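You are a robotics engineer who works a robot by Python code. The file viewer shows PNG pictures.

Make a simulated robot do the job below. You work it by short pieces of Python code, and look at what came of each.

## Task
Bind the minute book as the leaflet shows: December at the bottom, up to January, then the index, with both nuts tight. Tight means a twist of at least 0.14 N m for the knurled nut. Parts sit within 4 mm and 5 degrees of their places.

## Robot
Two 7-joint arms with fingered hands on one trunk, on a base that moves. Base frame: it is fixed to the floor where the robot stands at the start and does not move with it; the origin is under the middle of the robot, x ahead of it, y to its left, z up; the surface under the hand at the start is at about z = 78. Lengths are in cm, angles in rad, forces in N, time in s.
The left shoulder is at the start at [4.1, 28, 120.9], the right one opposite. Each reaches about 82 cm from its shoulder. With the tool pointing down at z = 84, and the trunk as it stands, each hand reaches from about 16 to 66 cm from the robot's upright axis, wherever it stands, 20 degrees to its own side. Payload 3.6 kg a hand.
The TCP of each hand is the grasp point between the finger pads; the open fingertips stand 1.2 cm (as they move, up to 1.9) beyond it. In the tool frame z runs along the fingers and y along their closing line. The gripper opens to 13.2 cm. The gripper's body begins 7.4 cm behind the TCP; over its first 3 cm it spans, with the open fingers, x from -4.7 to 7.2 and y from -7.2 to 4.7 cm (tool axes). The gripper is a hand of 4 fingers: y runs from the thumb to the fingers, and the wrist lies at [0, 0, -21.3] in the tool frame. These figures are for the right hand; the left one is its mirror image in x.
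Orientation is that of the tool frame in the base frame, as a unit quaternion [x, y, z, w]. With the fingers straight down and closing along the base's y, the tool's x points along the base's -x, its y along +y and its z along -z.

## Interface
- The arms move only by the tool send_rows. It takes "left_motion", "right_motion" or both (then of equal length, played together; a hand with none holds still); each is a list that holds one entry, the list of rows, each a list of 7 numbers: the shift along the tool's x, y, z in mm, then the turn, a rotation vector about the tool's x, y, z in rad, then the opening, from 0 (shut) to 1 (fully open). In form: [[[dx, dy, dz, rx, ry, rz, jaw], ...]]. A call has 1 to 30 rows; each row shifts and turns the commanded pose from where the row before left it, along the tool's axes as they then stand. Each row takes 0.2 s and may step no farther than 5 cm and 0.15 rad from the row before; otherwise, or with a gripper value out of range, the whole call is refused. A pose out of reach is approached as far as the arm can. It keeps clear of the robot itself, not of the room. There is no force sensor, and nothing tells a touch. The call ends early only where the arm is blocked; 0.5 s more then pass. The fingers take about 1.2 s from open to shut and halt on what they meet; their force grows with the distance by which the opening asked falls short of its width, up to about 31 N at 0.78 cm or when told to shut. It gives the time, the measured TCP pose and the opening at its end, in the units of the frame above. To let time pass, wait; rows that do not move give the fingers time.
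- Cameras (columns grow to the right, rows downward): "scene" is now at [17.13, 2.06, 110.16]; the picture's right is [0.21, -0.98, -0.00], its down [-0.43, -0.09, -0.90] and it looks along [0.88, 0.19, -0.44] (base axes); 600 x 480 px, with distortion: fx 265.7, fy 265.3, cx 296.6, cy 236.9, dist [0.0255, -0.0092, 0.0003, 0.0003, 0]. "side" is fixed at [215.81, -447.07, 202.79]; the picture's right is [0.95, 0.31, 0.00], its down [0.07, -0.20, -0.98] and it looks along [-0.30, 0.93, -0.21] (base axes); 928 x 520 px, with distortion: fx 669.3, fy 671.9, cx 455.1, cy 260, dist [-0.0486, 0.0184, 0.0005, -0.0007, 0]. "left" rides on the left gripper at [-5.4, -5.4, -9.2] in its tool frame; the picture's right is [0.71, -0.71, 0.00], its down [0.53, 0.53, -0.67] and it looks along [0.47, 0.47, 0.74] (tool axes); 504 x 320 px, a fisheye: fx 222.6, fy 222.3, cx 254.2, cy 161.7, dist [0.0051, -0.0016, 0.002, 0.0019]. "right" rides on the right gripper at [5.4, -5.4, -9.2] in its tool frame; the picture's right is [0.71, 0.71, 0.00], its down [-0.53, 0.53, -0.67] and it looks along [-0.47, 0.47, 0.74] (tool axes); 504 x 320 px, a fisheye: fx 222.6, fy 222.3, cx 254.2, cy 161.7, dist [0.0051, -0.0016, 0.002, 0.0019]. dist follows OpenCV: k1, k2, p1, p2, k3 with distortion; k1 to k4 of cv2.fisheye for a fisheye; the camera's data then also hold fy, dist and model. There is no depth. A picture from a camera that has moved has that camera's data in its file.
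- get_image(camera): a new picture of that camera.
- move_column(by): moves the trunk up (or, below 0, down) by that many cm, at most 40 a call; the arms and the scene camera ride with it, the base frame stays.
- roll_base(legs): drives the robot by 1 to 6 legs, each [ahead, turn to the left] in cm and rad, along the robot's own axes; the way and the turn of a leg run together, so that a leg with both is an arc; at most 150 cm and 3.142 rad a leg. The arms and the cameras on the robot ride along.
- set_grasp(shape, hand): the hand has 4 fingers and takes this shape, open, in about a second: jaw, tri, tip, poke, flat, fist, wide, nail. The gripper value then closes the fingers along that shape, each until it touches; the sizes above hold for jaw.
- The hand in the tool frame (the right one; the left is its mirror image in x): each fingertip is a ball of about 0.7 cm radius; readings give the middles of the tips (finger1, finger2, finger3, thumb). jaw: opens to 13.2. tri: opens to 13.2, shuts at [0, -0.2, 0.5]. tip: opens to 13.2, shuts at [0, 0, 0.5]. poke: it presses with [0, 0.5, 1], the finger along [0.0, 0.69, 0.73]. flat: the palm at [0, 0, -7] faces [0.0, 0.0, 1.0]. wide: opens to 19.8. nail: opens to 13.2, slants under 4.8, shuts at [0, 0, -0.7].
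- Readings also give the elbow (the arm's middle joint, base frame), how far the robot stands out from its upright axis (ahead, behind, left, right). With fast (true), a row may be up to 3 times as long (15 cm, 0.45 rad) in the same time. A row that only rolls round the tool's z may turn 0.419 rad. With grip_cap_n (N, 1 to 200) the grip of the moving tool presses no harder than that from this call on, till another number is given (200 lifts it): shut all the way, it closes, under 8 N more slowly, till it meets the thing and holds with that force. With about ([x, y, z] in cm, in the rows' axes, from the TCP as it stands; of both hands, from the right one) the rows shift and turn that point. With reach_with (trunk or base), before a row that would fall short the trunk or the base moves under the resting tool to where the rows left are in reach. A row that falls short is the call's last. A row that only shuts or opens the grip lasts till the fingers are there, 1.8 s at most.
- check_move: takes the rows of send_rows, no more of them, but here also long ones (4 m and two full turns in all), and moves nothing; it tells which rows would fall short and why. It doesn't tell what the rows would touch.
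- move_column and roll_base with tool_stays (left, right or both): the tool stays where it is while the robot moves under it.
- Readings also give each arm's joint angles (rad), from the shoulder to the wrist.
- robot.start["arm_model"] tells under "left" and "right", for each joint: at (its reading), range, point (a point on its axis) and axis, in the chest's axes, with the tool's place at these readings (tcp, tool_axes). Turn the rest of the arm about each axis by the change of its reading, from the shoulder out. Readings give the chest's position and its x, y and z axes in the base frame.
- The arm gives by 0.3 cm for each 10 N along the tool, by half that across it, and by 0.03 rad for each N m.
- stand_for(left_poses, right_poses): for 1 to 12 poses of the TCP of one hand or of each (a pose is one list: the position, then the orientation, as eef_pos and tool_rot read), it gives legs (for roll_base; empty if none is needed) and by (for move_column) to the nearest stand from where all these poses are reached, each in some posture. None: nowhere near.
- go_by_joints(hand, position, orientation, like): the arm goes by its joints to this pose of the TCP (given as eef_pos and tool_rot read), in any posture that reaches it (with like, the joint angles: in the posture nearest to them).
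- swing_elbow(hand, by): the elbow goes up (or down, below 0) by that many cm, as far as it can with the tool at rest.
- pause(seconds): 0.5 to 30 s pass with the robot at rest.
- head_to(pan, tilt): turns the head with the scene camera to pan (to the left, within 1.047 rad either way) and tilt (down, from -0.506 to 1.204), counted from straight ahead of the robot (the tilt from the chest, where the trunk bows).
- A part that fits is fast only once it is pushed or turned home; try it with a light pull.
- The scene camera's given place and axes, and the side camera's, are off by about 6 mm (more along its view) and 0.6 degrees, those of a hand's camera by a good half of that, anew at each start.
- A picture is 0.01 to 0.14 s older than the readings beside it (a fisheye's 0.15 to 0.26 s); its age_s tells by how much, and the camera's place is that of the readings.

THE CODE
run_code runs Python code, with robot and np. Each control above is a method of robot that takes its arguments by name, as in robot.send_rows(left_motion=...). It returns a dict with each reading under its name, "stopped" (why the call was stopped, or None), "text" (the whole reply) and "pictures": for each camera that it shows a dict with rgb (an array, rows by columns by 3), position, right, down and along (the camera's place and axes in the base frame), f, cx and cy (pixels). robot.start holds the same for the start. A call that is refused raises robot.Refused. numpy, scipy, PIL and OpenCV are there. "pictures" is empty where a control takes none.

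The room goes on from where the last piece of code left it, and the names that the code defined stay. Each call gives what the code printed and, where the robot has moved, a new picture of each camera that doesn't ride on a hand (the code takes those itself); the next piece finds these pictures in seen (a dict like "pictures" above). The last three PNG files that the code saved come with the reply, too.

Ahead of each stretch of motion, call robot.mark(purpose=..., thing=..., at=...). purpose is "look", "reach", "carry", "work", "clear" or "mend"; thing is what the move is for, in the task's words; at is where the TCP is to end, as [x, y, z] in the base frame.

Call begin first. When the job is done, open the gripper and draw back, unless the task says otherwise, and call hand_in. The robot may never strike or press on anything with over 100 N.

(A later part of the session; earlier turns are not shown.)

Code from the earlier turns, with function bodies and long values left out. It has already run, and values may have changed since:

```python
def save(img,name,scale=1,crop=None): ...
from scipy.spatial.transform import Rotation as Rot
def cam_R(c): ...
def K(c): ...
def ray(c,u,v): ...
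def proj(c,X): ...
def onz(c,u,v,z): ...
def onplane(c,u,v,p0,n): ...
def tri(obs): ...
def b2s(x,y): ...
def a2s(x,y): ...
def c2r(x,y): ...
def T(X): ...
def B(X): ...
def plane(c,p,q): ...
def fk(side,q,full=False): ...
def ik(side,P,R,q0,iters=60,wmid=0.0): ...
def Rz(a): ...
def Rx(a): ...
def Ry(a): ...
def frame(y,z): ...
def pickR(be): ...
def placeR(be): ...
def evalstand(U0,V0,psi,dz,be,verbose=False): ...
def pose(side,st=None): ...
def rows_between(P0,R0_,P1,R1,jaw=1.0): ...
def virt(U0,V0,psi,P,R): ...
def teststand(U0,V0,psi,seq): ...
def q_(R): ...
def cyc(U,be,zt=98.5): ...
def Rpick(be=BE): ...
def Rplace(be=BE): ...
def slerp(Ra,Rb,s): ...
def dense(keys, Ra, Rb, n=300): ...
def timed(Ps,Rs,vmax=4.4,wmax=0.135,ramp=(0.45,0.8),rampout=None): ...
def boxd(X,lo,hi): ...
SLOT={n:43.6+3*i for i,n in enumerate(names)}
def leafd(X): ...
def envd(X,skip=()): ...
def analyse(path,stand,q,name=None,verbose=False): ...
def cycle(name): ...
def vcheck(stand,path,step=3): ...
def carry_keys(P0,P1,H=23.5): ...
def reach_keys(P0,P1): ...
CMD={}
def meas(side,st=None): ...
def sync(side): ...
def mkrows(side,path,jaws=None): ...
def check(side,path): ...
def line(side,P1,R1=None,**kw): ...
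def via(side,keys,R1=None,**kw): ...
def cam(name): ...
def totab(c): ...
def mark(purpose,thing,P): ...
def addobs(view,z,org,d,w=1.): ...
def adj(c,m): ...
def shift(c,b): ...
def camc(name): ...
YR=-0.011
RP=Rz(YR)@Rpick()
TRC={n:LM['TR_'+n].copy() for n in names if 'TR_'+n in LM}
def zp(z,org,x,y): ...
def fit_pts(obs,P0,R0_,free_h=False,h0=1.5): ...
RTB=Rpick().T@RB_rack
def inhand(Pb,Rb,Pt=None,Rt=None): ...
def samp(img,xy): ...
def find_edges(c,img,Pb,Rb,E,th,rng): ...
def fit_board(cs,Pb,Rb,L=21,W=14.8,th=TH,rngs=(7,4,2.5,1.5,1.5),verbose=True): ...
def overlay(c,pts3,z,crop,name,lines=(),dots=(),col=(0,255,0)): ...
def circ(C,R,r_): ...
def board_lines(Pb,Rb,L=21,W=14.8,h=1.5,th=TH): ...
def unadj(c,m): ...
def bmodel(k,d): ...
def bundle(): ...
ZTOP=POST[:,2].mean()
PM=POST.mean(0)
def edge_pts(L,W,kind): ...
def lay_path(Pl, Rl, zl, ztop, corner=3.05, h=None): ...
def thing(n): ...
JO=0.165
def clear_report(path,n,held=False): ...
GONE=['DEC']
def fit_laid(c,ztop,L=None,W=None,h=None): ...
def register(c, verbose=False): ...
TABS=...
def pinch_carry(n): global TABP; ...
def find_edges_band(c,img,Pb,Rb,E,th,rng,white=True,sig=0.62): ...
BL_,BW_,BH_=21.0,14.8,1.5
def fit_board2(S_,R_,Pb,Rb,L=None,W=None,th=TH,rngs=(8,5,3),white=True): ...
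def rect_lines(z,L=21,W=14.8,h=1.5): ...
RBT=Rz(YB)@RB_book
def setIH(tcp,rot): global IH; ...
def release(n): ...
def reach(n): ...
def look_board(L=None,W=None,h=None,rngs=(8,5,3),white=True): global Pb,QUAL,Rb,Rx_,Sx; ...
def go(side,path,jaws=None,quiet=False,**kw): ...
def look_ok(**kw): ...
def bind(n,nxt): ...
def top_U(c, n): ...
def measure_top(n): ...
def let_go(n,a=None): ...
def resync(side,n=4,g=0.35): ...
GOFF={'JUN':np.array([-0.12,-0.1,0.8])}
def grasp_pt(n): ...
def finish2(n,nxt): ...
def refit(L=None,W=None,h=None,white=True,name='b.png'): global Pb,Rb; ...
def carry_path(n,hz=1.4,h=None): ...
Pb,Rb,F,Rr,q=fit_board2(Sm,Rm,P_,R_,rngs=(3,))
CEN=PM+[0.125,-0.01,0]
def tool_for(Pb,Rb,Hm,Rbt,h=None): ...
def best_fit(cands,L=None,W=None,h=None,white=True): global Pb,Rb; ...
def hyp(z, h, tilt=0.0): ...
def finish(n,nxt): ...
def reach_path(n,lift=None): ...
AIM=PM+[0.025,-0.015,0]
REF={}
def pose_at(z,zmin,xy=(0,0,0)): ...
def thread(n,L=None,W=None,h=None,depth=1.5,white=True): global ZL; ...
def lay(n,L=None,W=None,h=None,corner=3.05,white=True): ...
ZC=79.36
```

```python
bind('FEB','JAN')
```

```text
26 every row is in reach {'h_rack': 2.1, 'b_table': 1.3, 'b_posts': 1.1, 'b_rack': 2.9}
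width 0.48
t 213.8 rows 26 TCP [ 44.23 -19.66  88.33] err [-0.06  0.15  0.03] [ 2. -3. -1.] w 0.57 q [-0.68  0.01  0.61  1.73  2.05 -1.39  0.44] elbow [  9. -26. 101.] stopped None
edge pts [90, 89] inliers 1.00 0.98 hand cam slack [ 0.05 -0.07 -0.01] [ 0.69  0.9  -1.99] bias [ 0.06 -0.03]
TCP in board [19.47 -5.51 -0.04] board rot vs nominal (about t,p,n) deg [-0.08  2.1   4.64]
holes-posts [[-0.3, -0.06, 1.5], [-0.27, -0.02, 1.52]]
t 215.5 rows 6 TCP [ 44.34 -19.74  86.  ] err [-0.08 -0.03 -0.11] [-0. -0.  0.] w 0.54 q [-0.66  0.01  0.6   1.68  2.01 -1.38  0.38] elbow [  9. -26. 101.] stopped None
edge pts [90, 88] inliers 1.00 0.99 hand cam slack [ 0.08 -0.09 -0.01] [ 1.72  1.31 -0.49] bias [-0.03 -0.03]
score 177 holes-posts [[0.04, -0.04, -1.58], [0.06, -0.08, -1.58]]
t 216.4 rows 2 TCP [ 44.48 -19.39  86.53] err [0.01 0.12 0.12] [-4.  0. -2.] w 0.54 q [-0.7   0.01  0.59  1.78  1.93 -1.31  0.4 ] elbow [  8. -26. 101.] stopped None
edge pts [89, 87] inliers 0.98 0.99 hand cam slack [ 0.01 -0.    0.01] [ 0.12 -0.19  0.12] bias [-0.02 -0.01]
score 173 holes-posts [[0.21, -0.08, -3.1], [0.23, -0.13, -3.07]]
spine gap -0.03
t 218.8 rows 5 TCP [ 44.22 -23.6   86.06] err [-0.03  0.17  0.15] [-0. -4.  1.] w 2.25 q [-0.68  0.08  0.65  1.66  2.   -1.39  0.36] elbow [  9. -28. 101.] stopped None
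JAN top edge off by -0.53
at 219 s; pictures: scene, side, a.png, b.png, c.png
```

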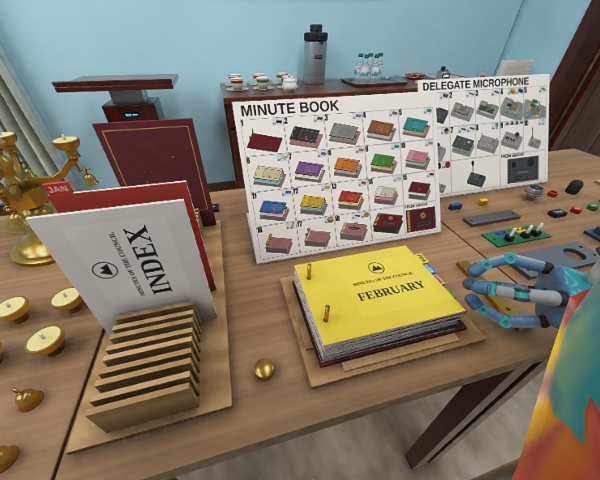

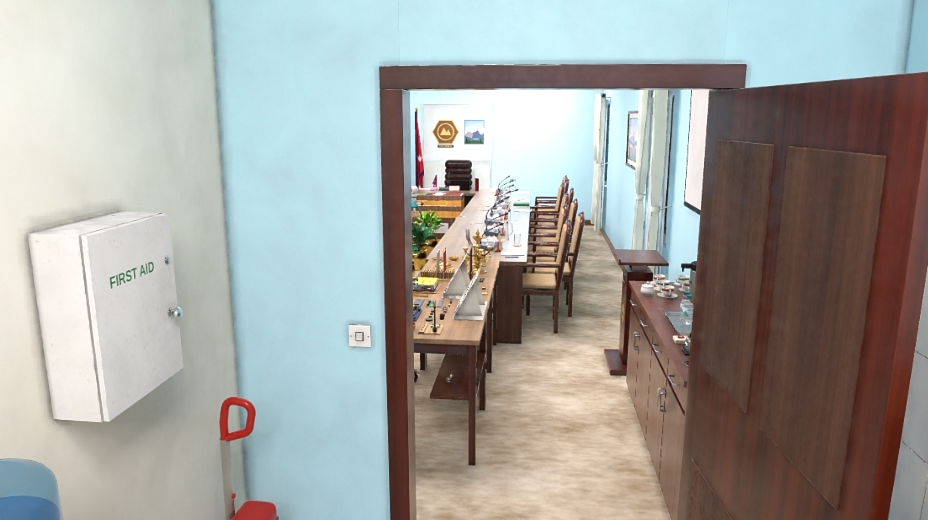

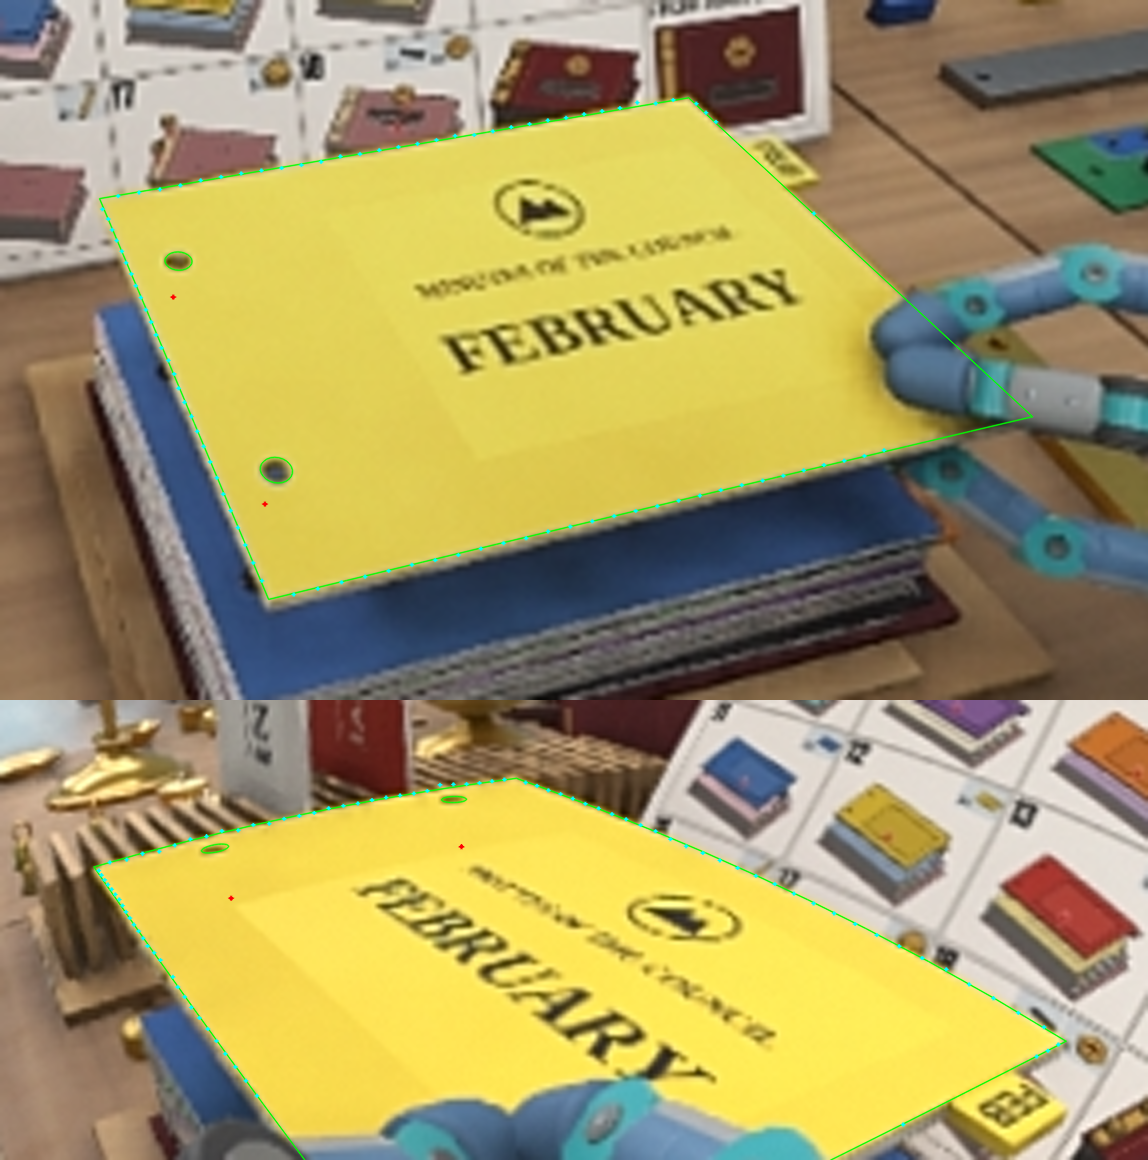

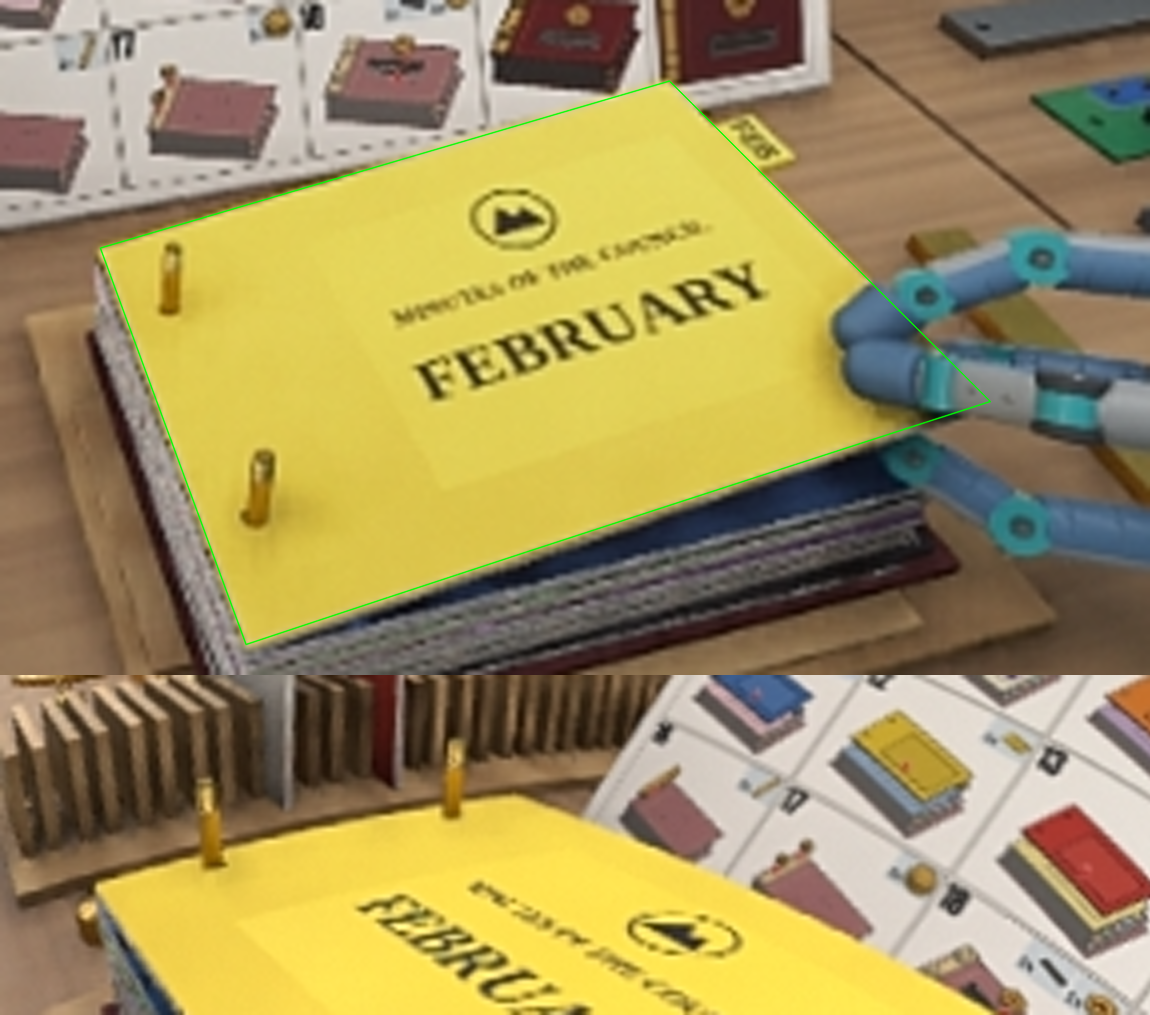

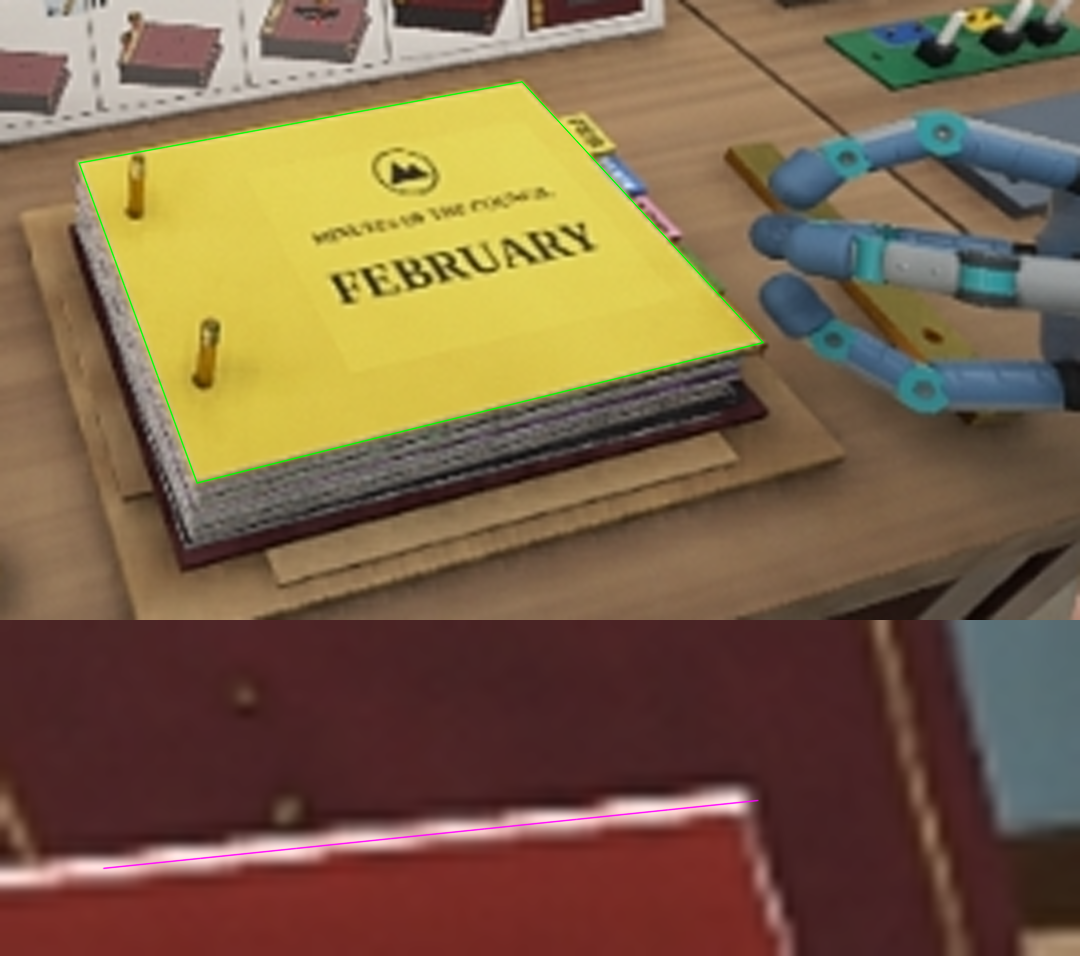

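```python
import inspect
reach('JAN')
```

```text
22 every row is in reach {}
t 223.5 rows 22 TCP [59.43 15.2  98.36] err [-0.16  0.17 -0.12] [ 2.  2. -2.] w 2.25 q [ 0.64  0.6  -0.53  1.85  1.03 -1.5   0.57] elbow [ 51. -21. 107.] stopped None
at 224 s; pictures: scene, side, c.png
```

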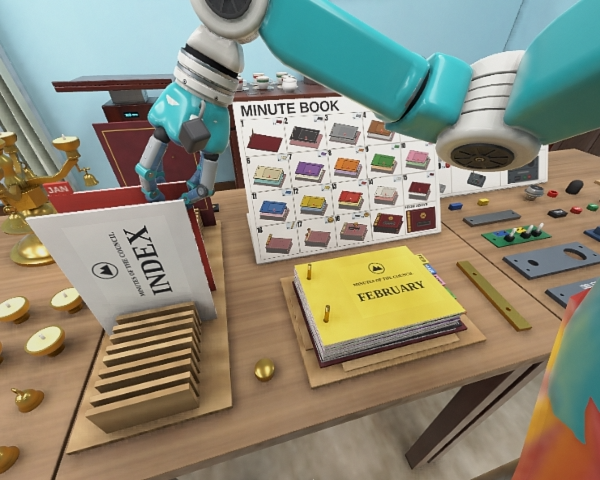

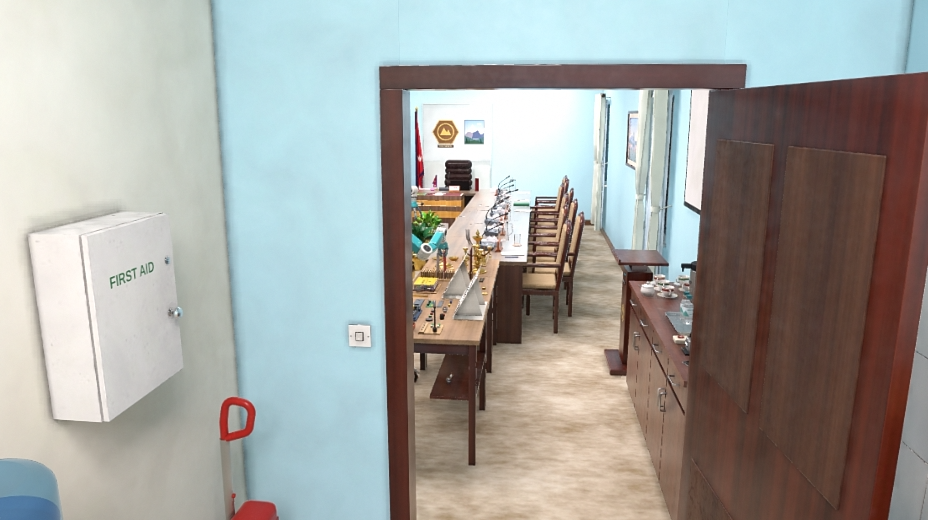

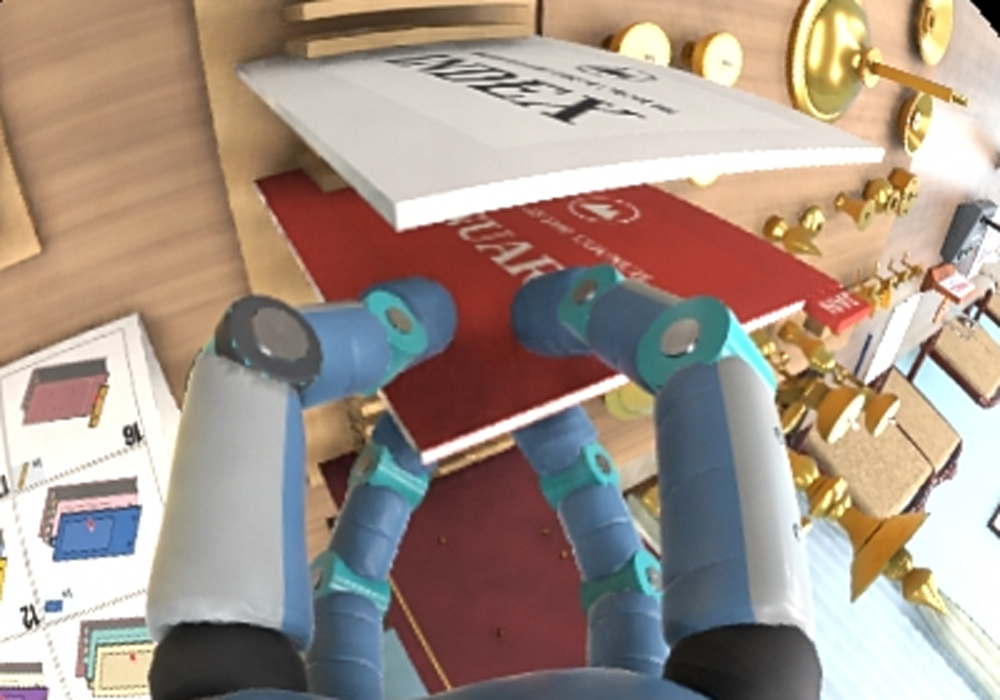

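```python
bind('JAN','INDEX')
```

```text
26 every row is in reach {'h_rack': 1.4, 'b_table': 1.3, 'b_posts': 1.1, 'b_rack': 2.0}
width 0.8
t 231.5 rows 26 TCP [ 44.1  -19.82  88.37] err [-0.18 -0.01  0.07] [-1.  5.  6.] w 0.77 q [-0.66 -0.    0.64  1.73  2.02 -1.42  0.46] elbow [  9. -25. 100.] stopped None
edge pts [91, 90] inliers 1.00 0.98 hand cam slack [ 0.05 -0.03  0.  ] [ 0.72  0.78 -0.85] bias [ 0.01 -0.02]
TCP in board [19.58 -5.41 -0.11] board rot vs nominal (about t,p,n) deg [-0.43  2.16  4.14]
holes-posts [[-0.24, 0.03, 1.58], [-0.22, 0.0, 1.56]]
t 233.1 rows 5 TCP [ 44.55 -19.69  86.61] err [0.02 0.11 0.1 ] [-0. -4.  5.] w 0.77 q [-0.65  0.    0.63  1.7   1.97 -1.4   0.4 ] elbow [  9. -26. 100.] stopped None
edge pts [90, 89] inliers 0.99 0.99 hand cam slack [ 0.04 -0.07  0.05] [0.65 1.3  0.9 ] bias [-0.05  0.16]
score 177 holes-posts [[0.15, 0.01, -1.5], [0.17, -0.0, -1.4]]
t 233.9 rows 2 TCP [ 44.65 -19.72  86.89] err [ 0.15 -0.06  0.08] [-1.  0.  8.] w 0.77 q [-0.68 -0.    0.62  1.78  1.9  -1.35  0.43] elbow [  8. -26. 101.] stopped None
edge pts [90, 89] inliers 0.98 1.00 hand cam slack [ 0.03 -0.07  0.04] [1.43 1.39 0.76] bias [0.08 0.14]
score 177 holes-posts [[0.24, 0.04, -2.71], [0.26, -0.01, -2.63]]
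spine gap 0.01
t 236.9 rows 5 TCP [ 44.33 -23.93  86.28] err [ 0.04 -0.02 -0.03] [ 2. -1.  7.] w 2.28 q [-0.66  0.08  0.68  1.66  1.98 -1.42  0.38] elbow [ 10. -28. 101.] stopped None
INDEX top edge off by 0.44
at 237 s; pictures: scene, side, a.png, b.png, c.png
```

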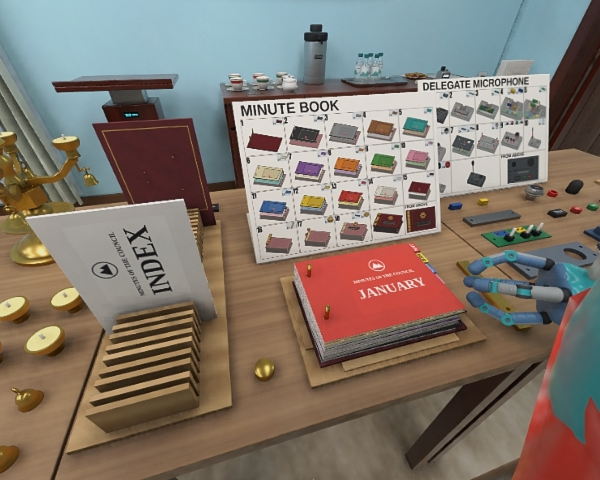

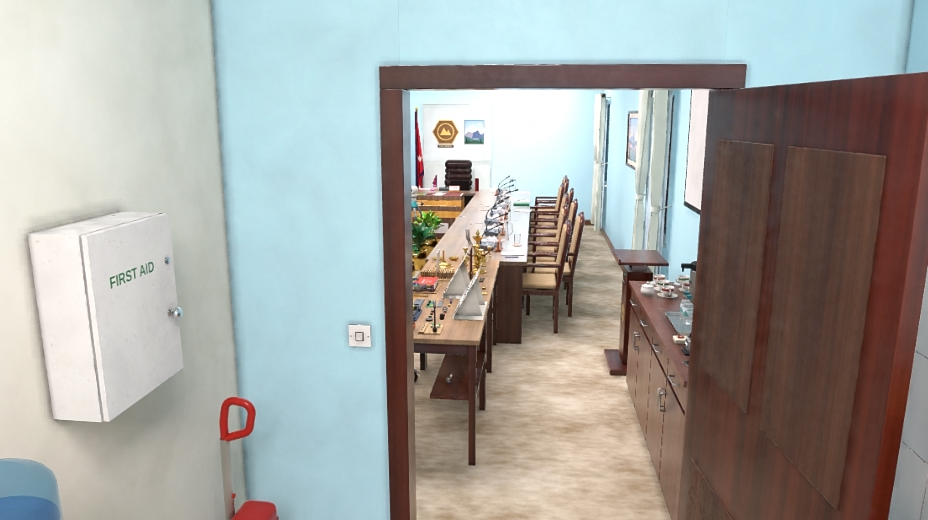

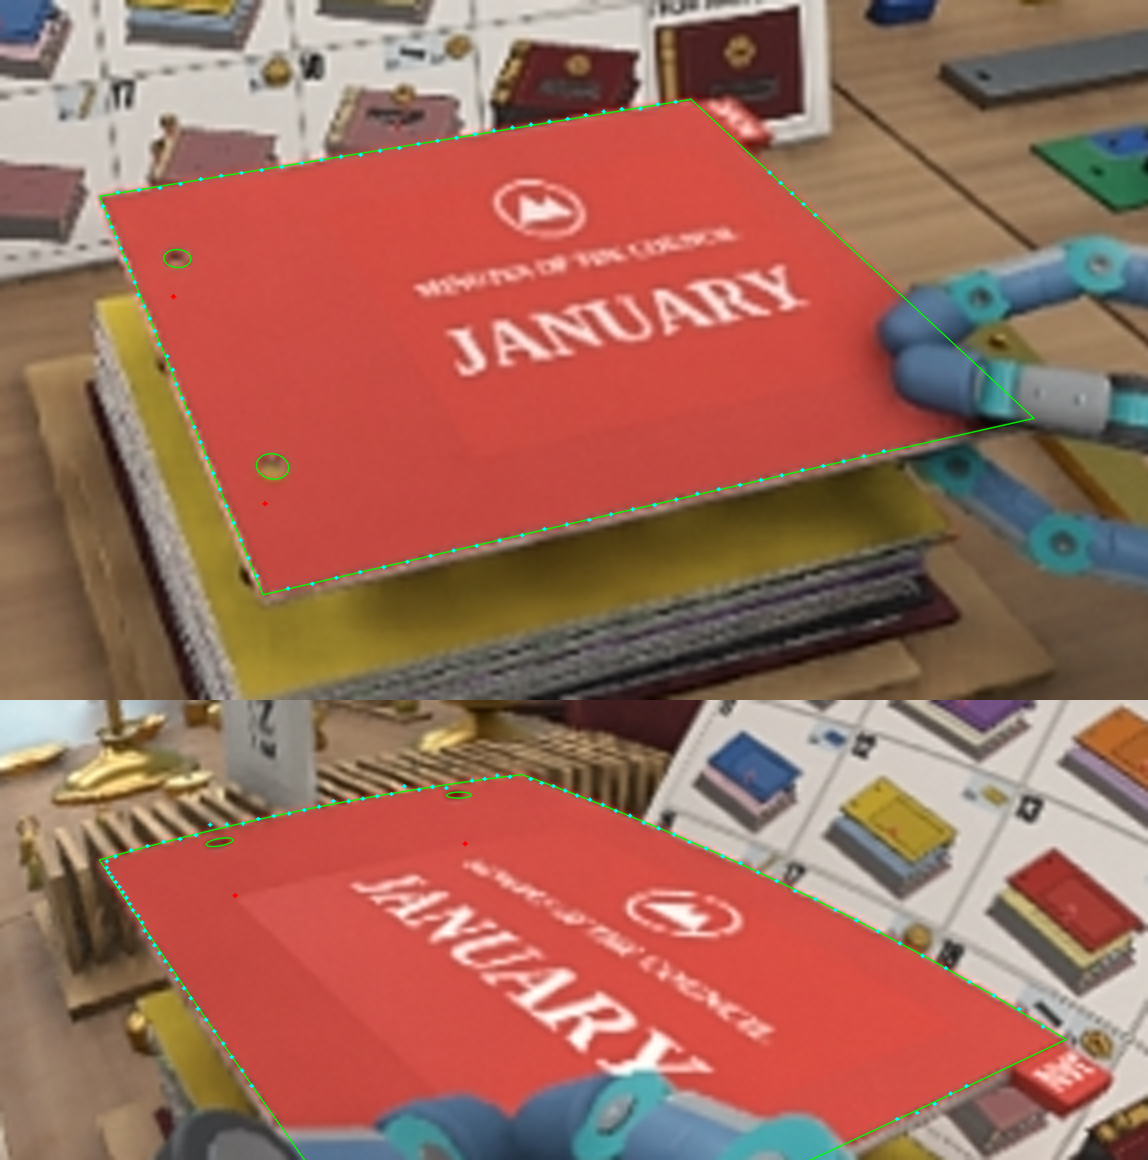

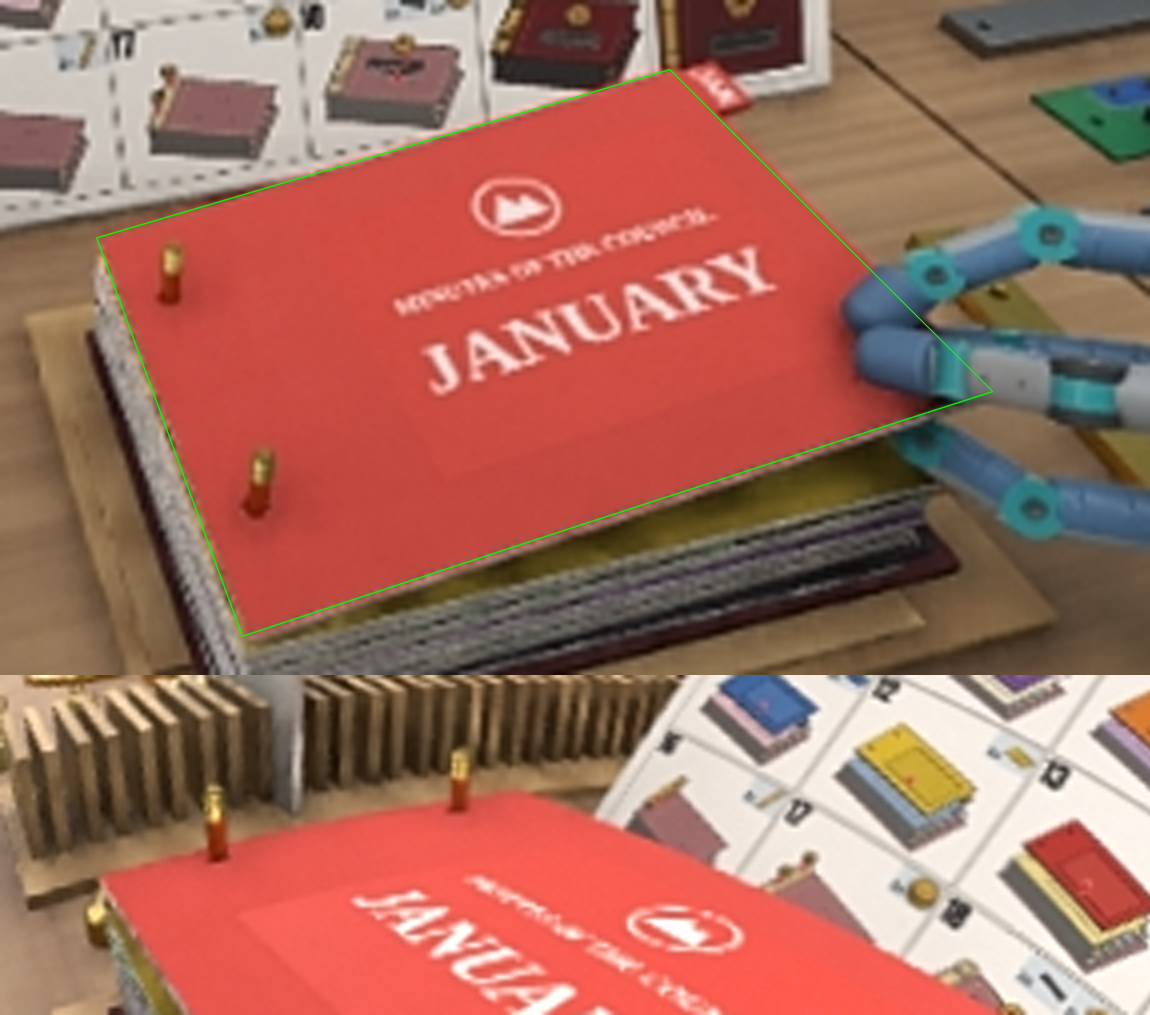

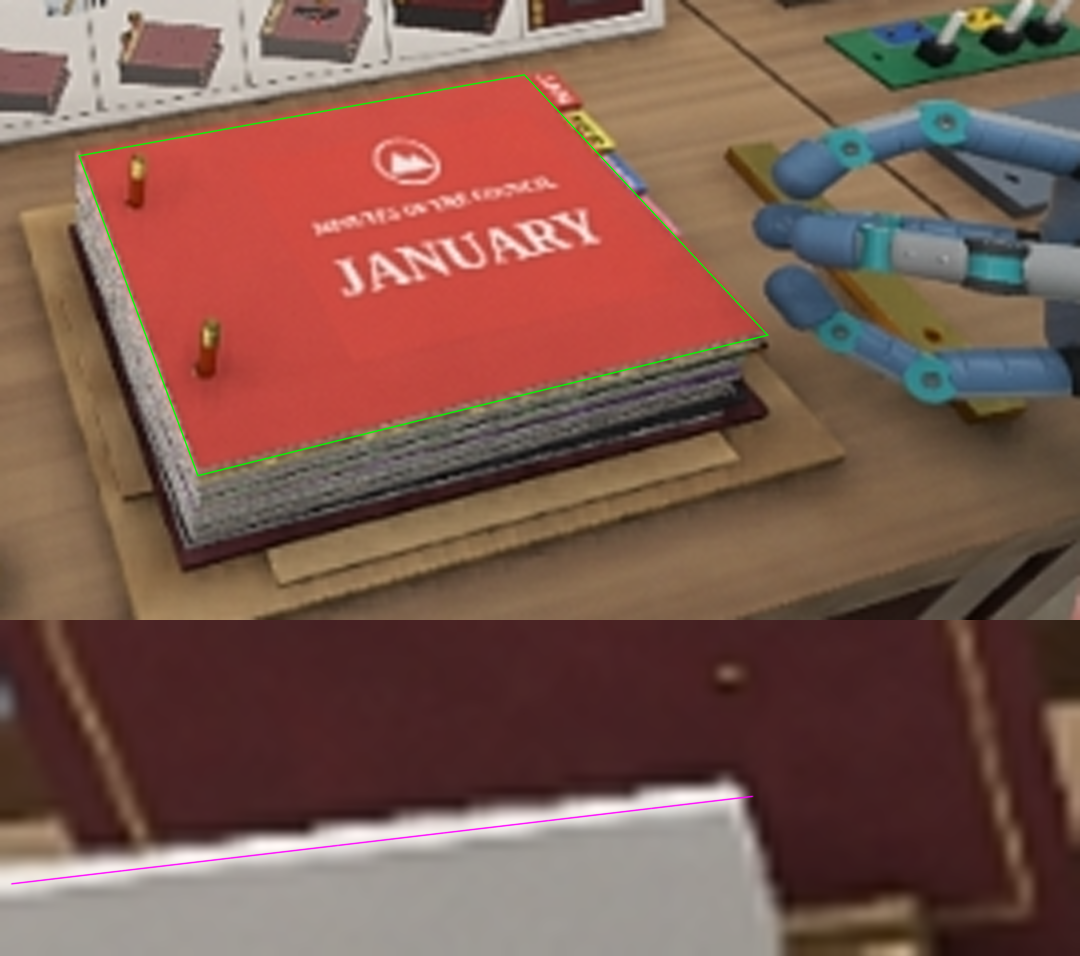

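```python
TRC['INDEX'][0]+=0.1
print(TABS['INDEX'],TRC['INDEX'])
reach('INDEX')
```

```text
None [ 54.84  13.22 100.03]
22 every row is in reach {}
t 241.8 rows 22 TCP [54.92 15.14 98.43] err [ 0.06  0.07 -0.05] [-1.  2. -2.] w 2.28 q [ 0.58  0.57 -0.56  2.01  0.96 -1.55  0.68] elbow [ 49. -21. 106.] stopped None
at 242 s; pictures: scene, side, c.png
```

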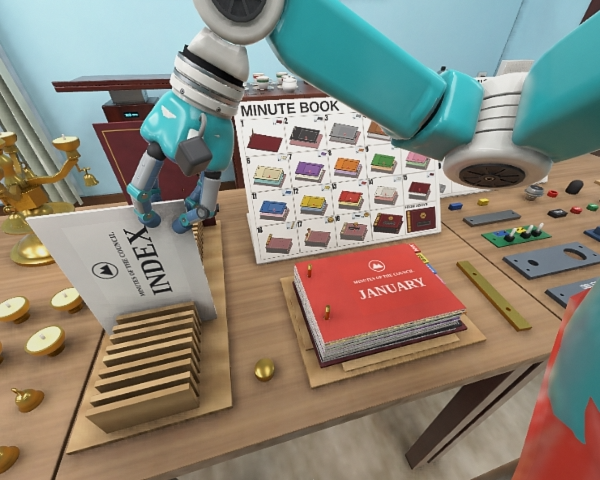

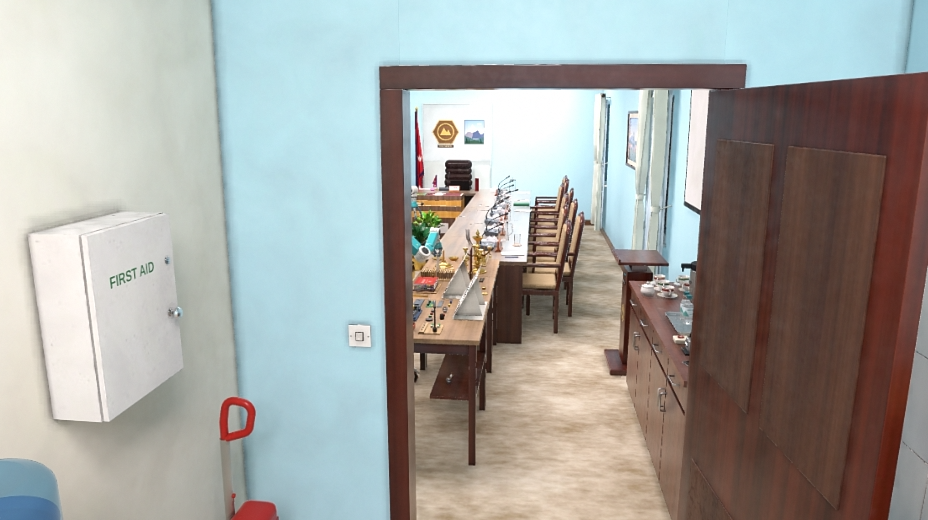

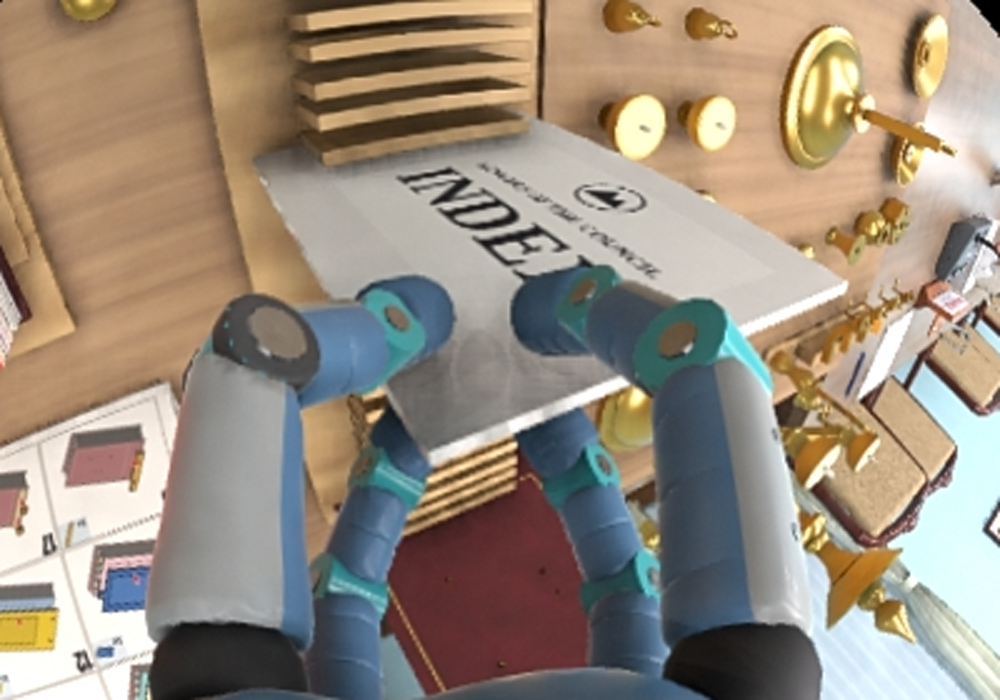

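```python
R_idx=camc('right')
pinch_carry('INDEX')
print(look_ok())
```

```text
26 every row is in reach {'b_table': 1.3, 'b_posts': 1.1}
width 0.78
t 249.6 rows 26 TCP [ 44.34 -19.89  88.39] err [ 0.06 -0.08  0.09] [1. 1. 1.] w 0.75 q [-0.67  0.01  0.62  1.73  2.04 -1.4   0.45] elbow [  9. -26. 101.] stopped None
edge pts [98, 98] inliers 0.99 0.99 hand cam slack [ 0.05 -0.06  0.04] [ 0.43  0.94 -0.41] bias [0.03 0.09]
TCP in board [19.44 -5.61 -0.17] board rot vs nominal (about t,p,n) deg [-0.62  2.36  5.01]
holes-posts [[-0.31, -0.08, 1.7], [-0.29, 0.01, 1.65]]
True
at 250 s; pictures: scene, side, a.png
```

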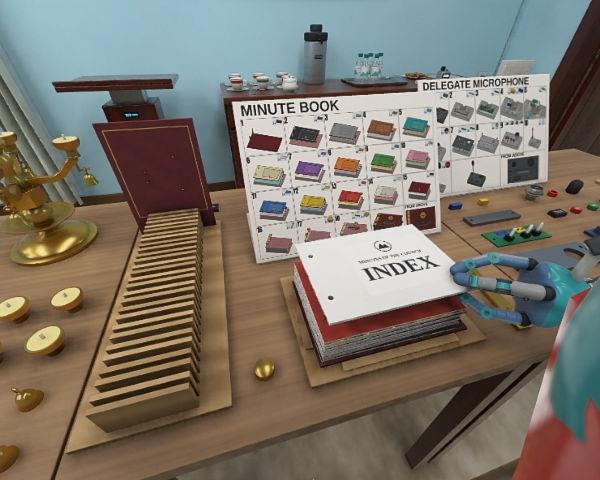

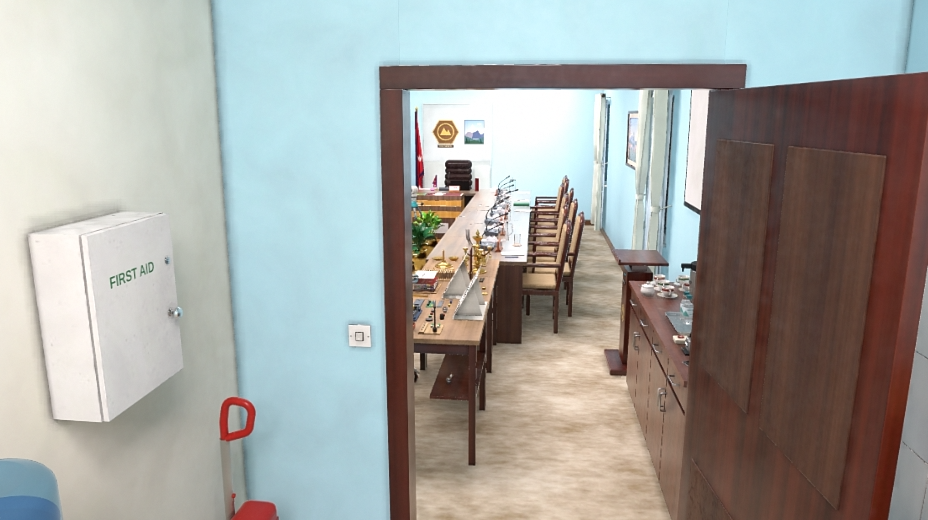

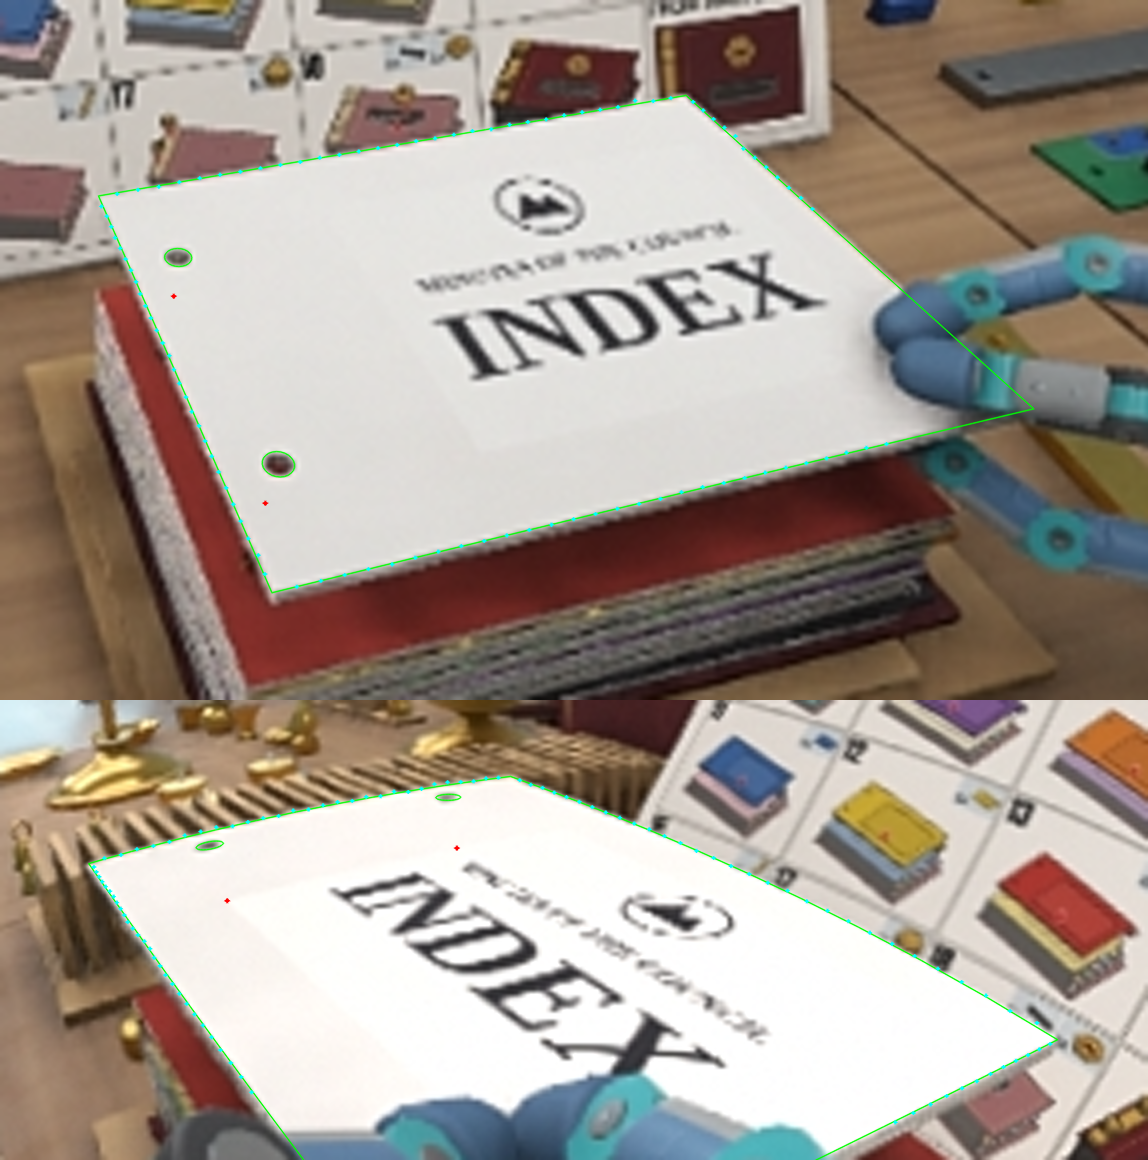

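```python
finish('INDEX',None)
```

```text
t 251.3 rows 6 TCP [ 44.33 -19.53  86.89] err [ 0.01  0.11 -0.02] [-2. -2.  3.] w 0.74 q [-0.68 -0.    0.61  1.76  1.96 -1.35  0.4 ] elbow [  8. -25. 101.] stopped None
edge pts [96, 97] inliers 0.98 0.99 hand cam slack [-0.02  0.02  0.01] [-1.99 -0.8  -1.83] bias [ 0.07 -0.01]
score 190 holes-posts [[0.05, -0.03, -1.59], [0.07, -0.07, -1.58]]
t 252.7 rows 1 TCP [ 44.42 -19.5   87.23] err [ 0.05 -0.01  0.02] [-1.  1.  2.] w 0.72 q [-0.7  -0.    0.6   1.81  1.91 -1.31  0.42] elbow [  8. -25. 101.] stopped None
edge pts [97, 96] inliers 0.95 1.00 hand cam slack [-0.01 -0.06  0.04] [ 0.86 -0.48 -0.2 ] bias [0.08 0.1 ]
score 188 holes-posts [[0.1, -0.01, -2.31], [0.13, -0.05, -2.29]]
spine gap -0.05
t 255.0 rows 5 TCP [ 44.21 -23.73  86.71] err [ 0.05  0.02 -0.  ] [0. 1. 3.] w 2.3 q [-0.69  0.07  0.67  1.7   1.99 -1.38  0.38] elbow [  9. -28. 101.] stopped None
at 255 s; pictures: scene, side, b.png, c.png
```

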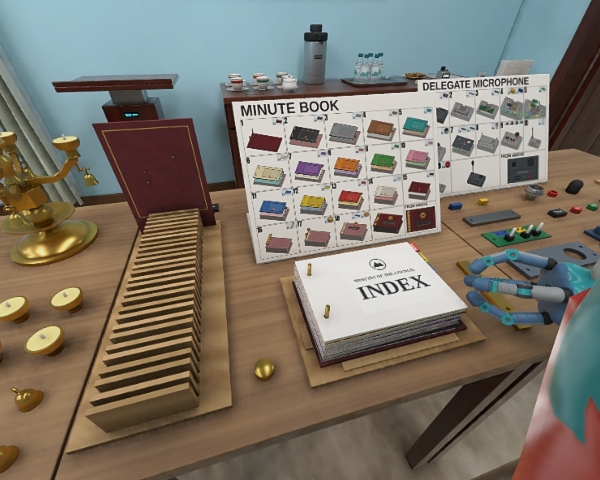

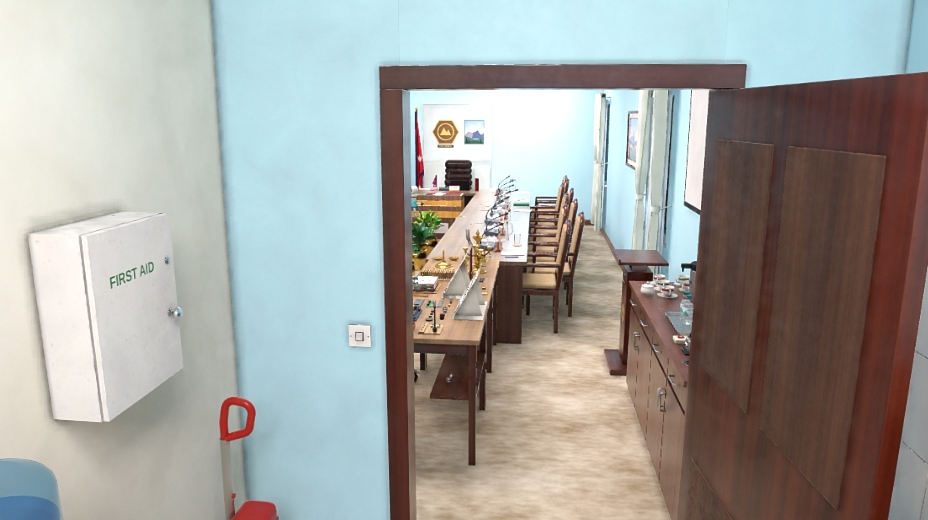

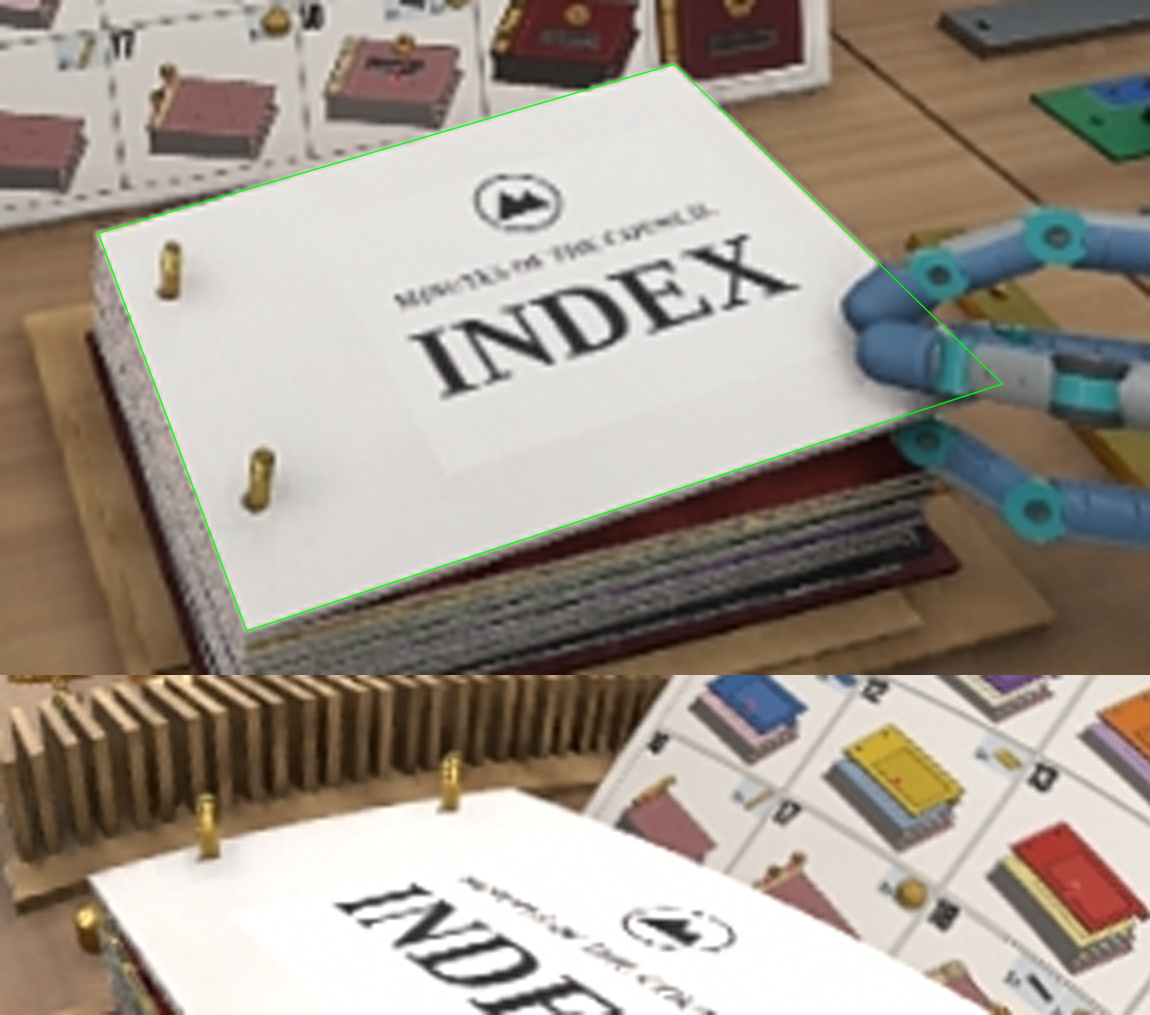

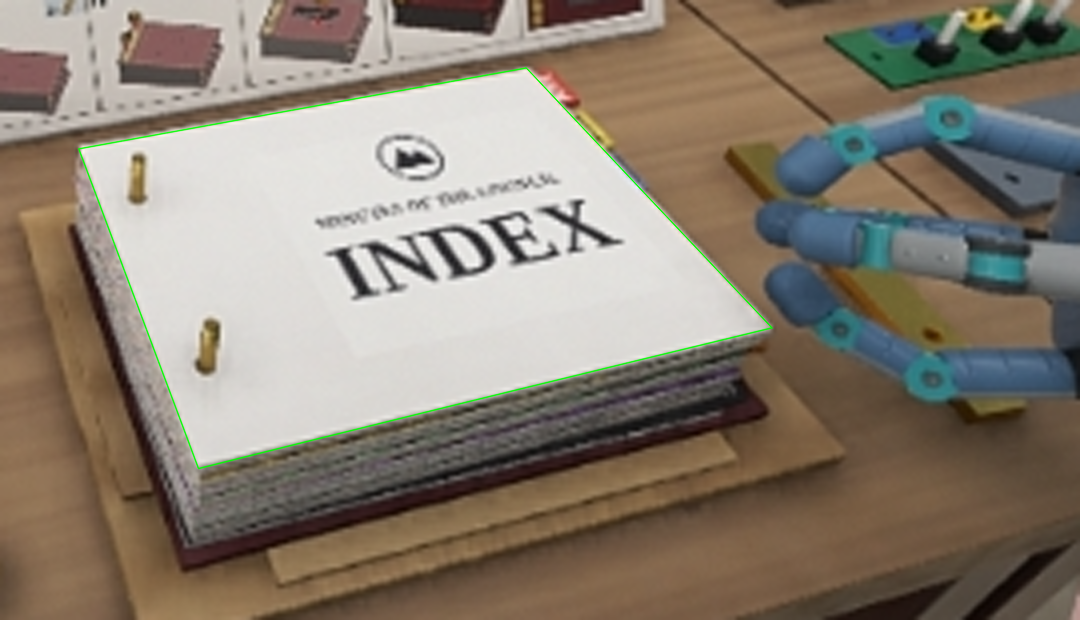

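```python
print(RP,RTB,YR,GOFF,TRC['COVER'],SLOT,TABS,JO)
S0=register(camc('scene'))
save(S0['rgb'],'a.png',7,(80,105,240,245))
```

```text
[[-0.7   0.71  0.01]
 [ 0.63  0.61  0.48]
 [ 0.34  0.34 -0.88]] [[ 0.34  0.62  0.71]
 [ 0.34  0.62 -0.71]
 [-0.88  0.48  0.  ]] -0.011 {'JUN': array([-0.12, -0.1 ,  0.8 ])} [ 80.5   12.5  102.28] {'MAY': 42.7, 'NOV': 45.6, 'FEB': 48.5, 'AUG': 51.400000000000006, 'INDEX': 54.300000000000004, 'OCT': 57.2, 'JAN': 60.1, 'JUL': 63.0, 'DEC': 65.9, 'APR': 68.8, 'SEP': 71.7, 'MAR': 74.6, 'JUN': 77.5, 'COVER': 80.4} {'JAN': 5.6, 'JUL': 5.6, 'FEB': 3.4, 'AUG': 3.4, 'MAR': 1.1, 'SEP': 1.1, 'APR': -1.1, 'OCT': -1.1, 'MAY': -3.4, 'NOV': -3.4, 'JUN': -5.6, 'DEC': -5.6, 'INDEX': None, 'COVER': None} 0.165
at 255 s; pictures: a.png
```

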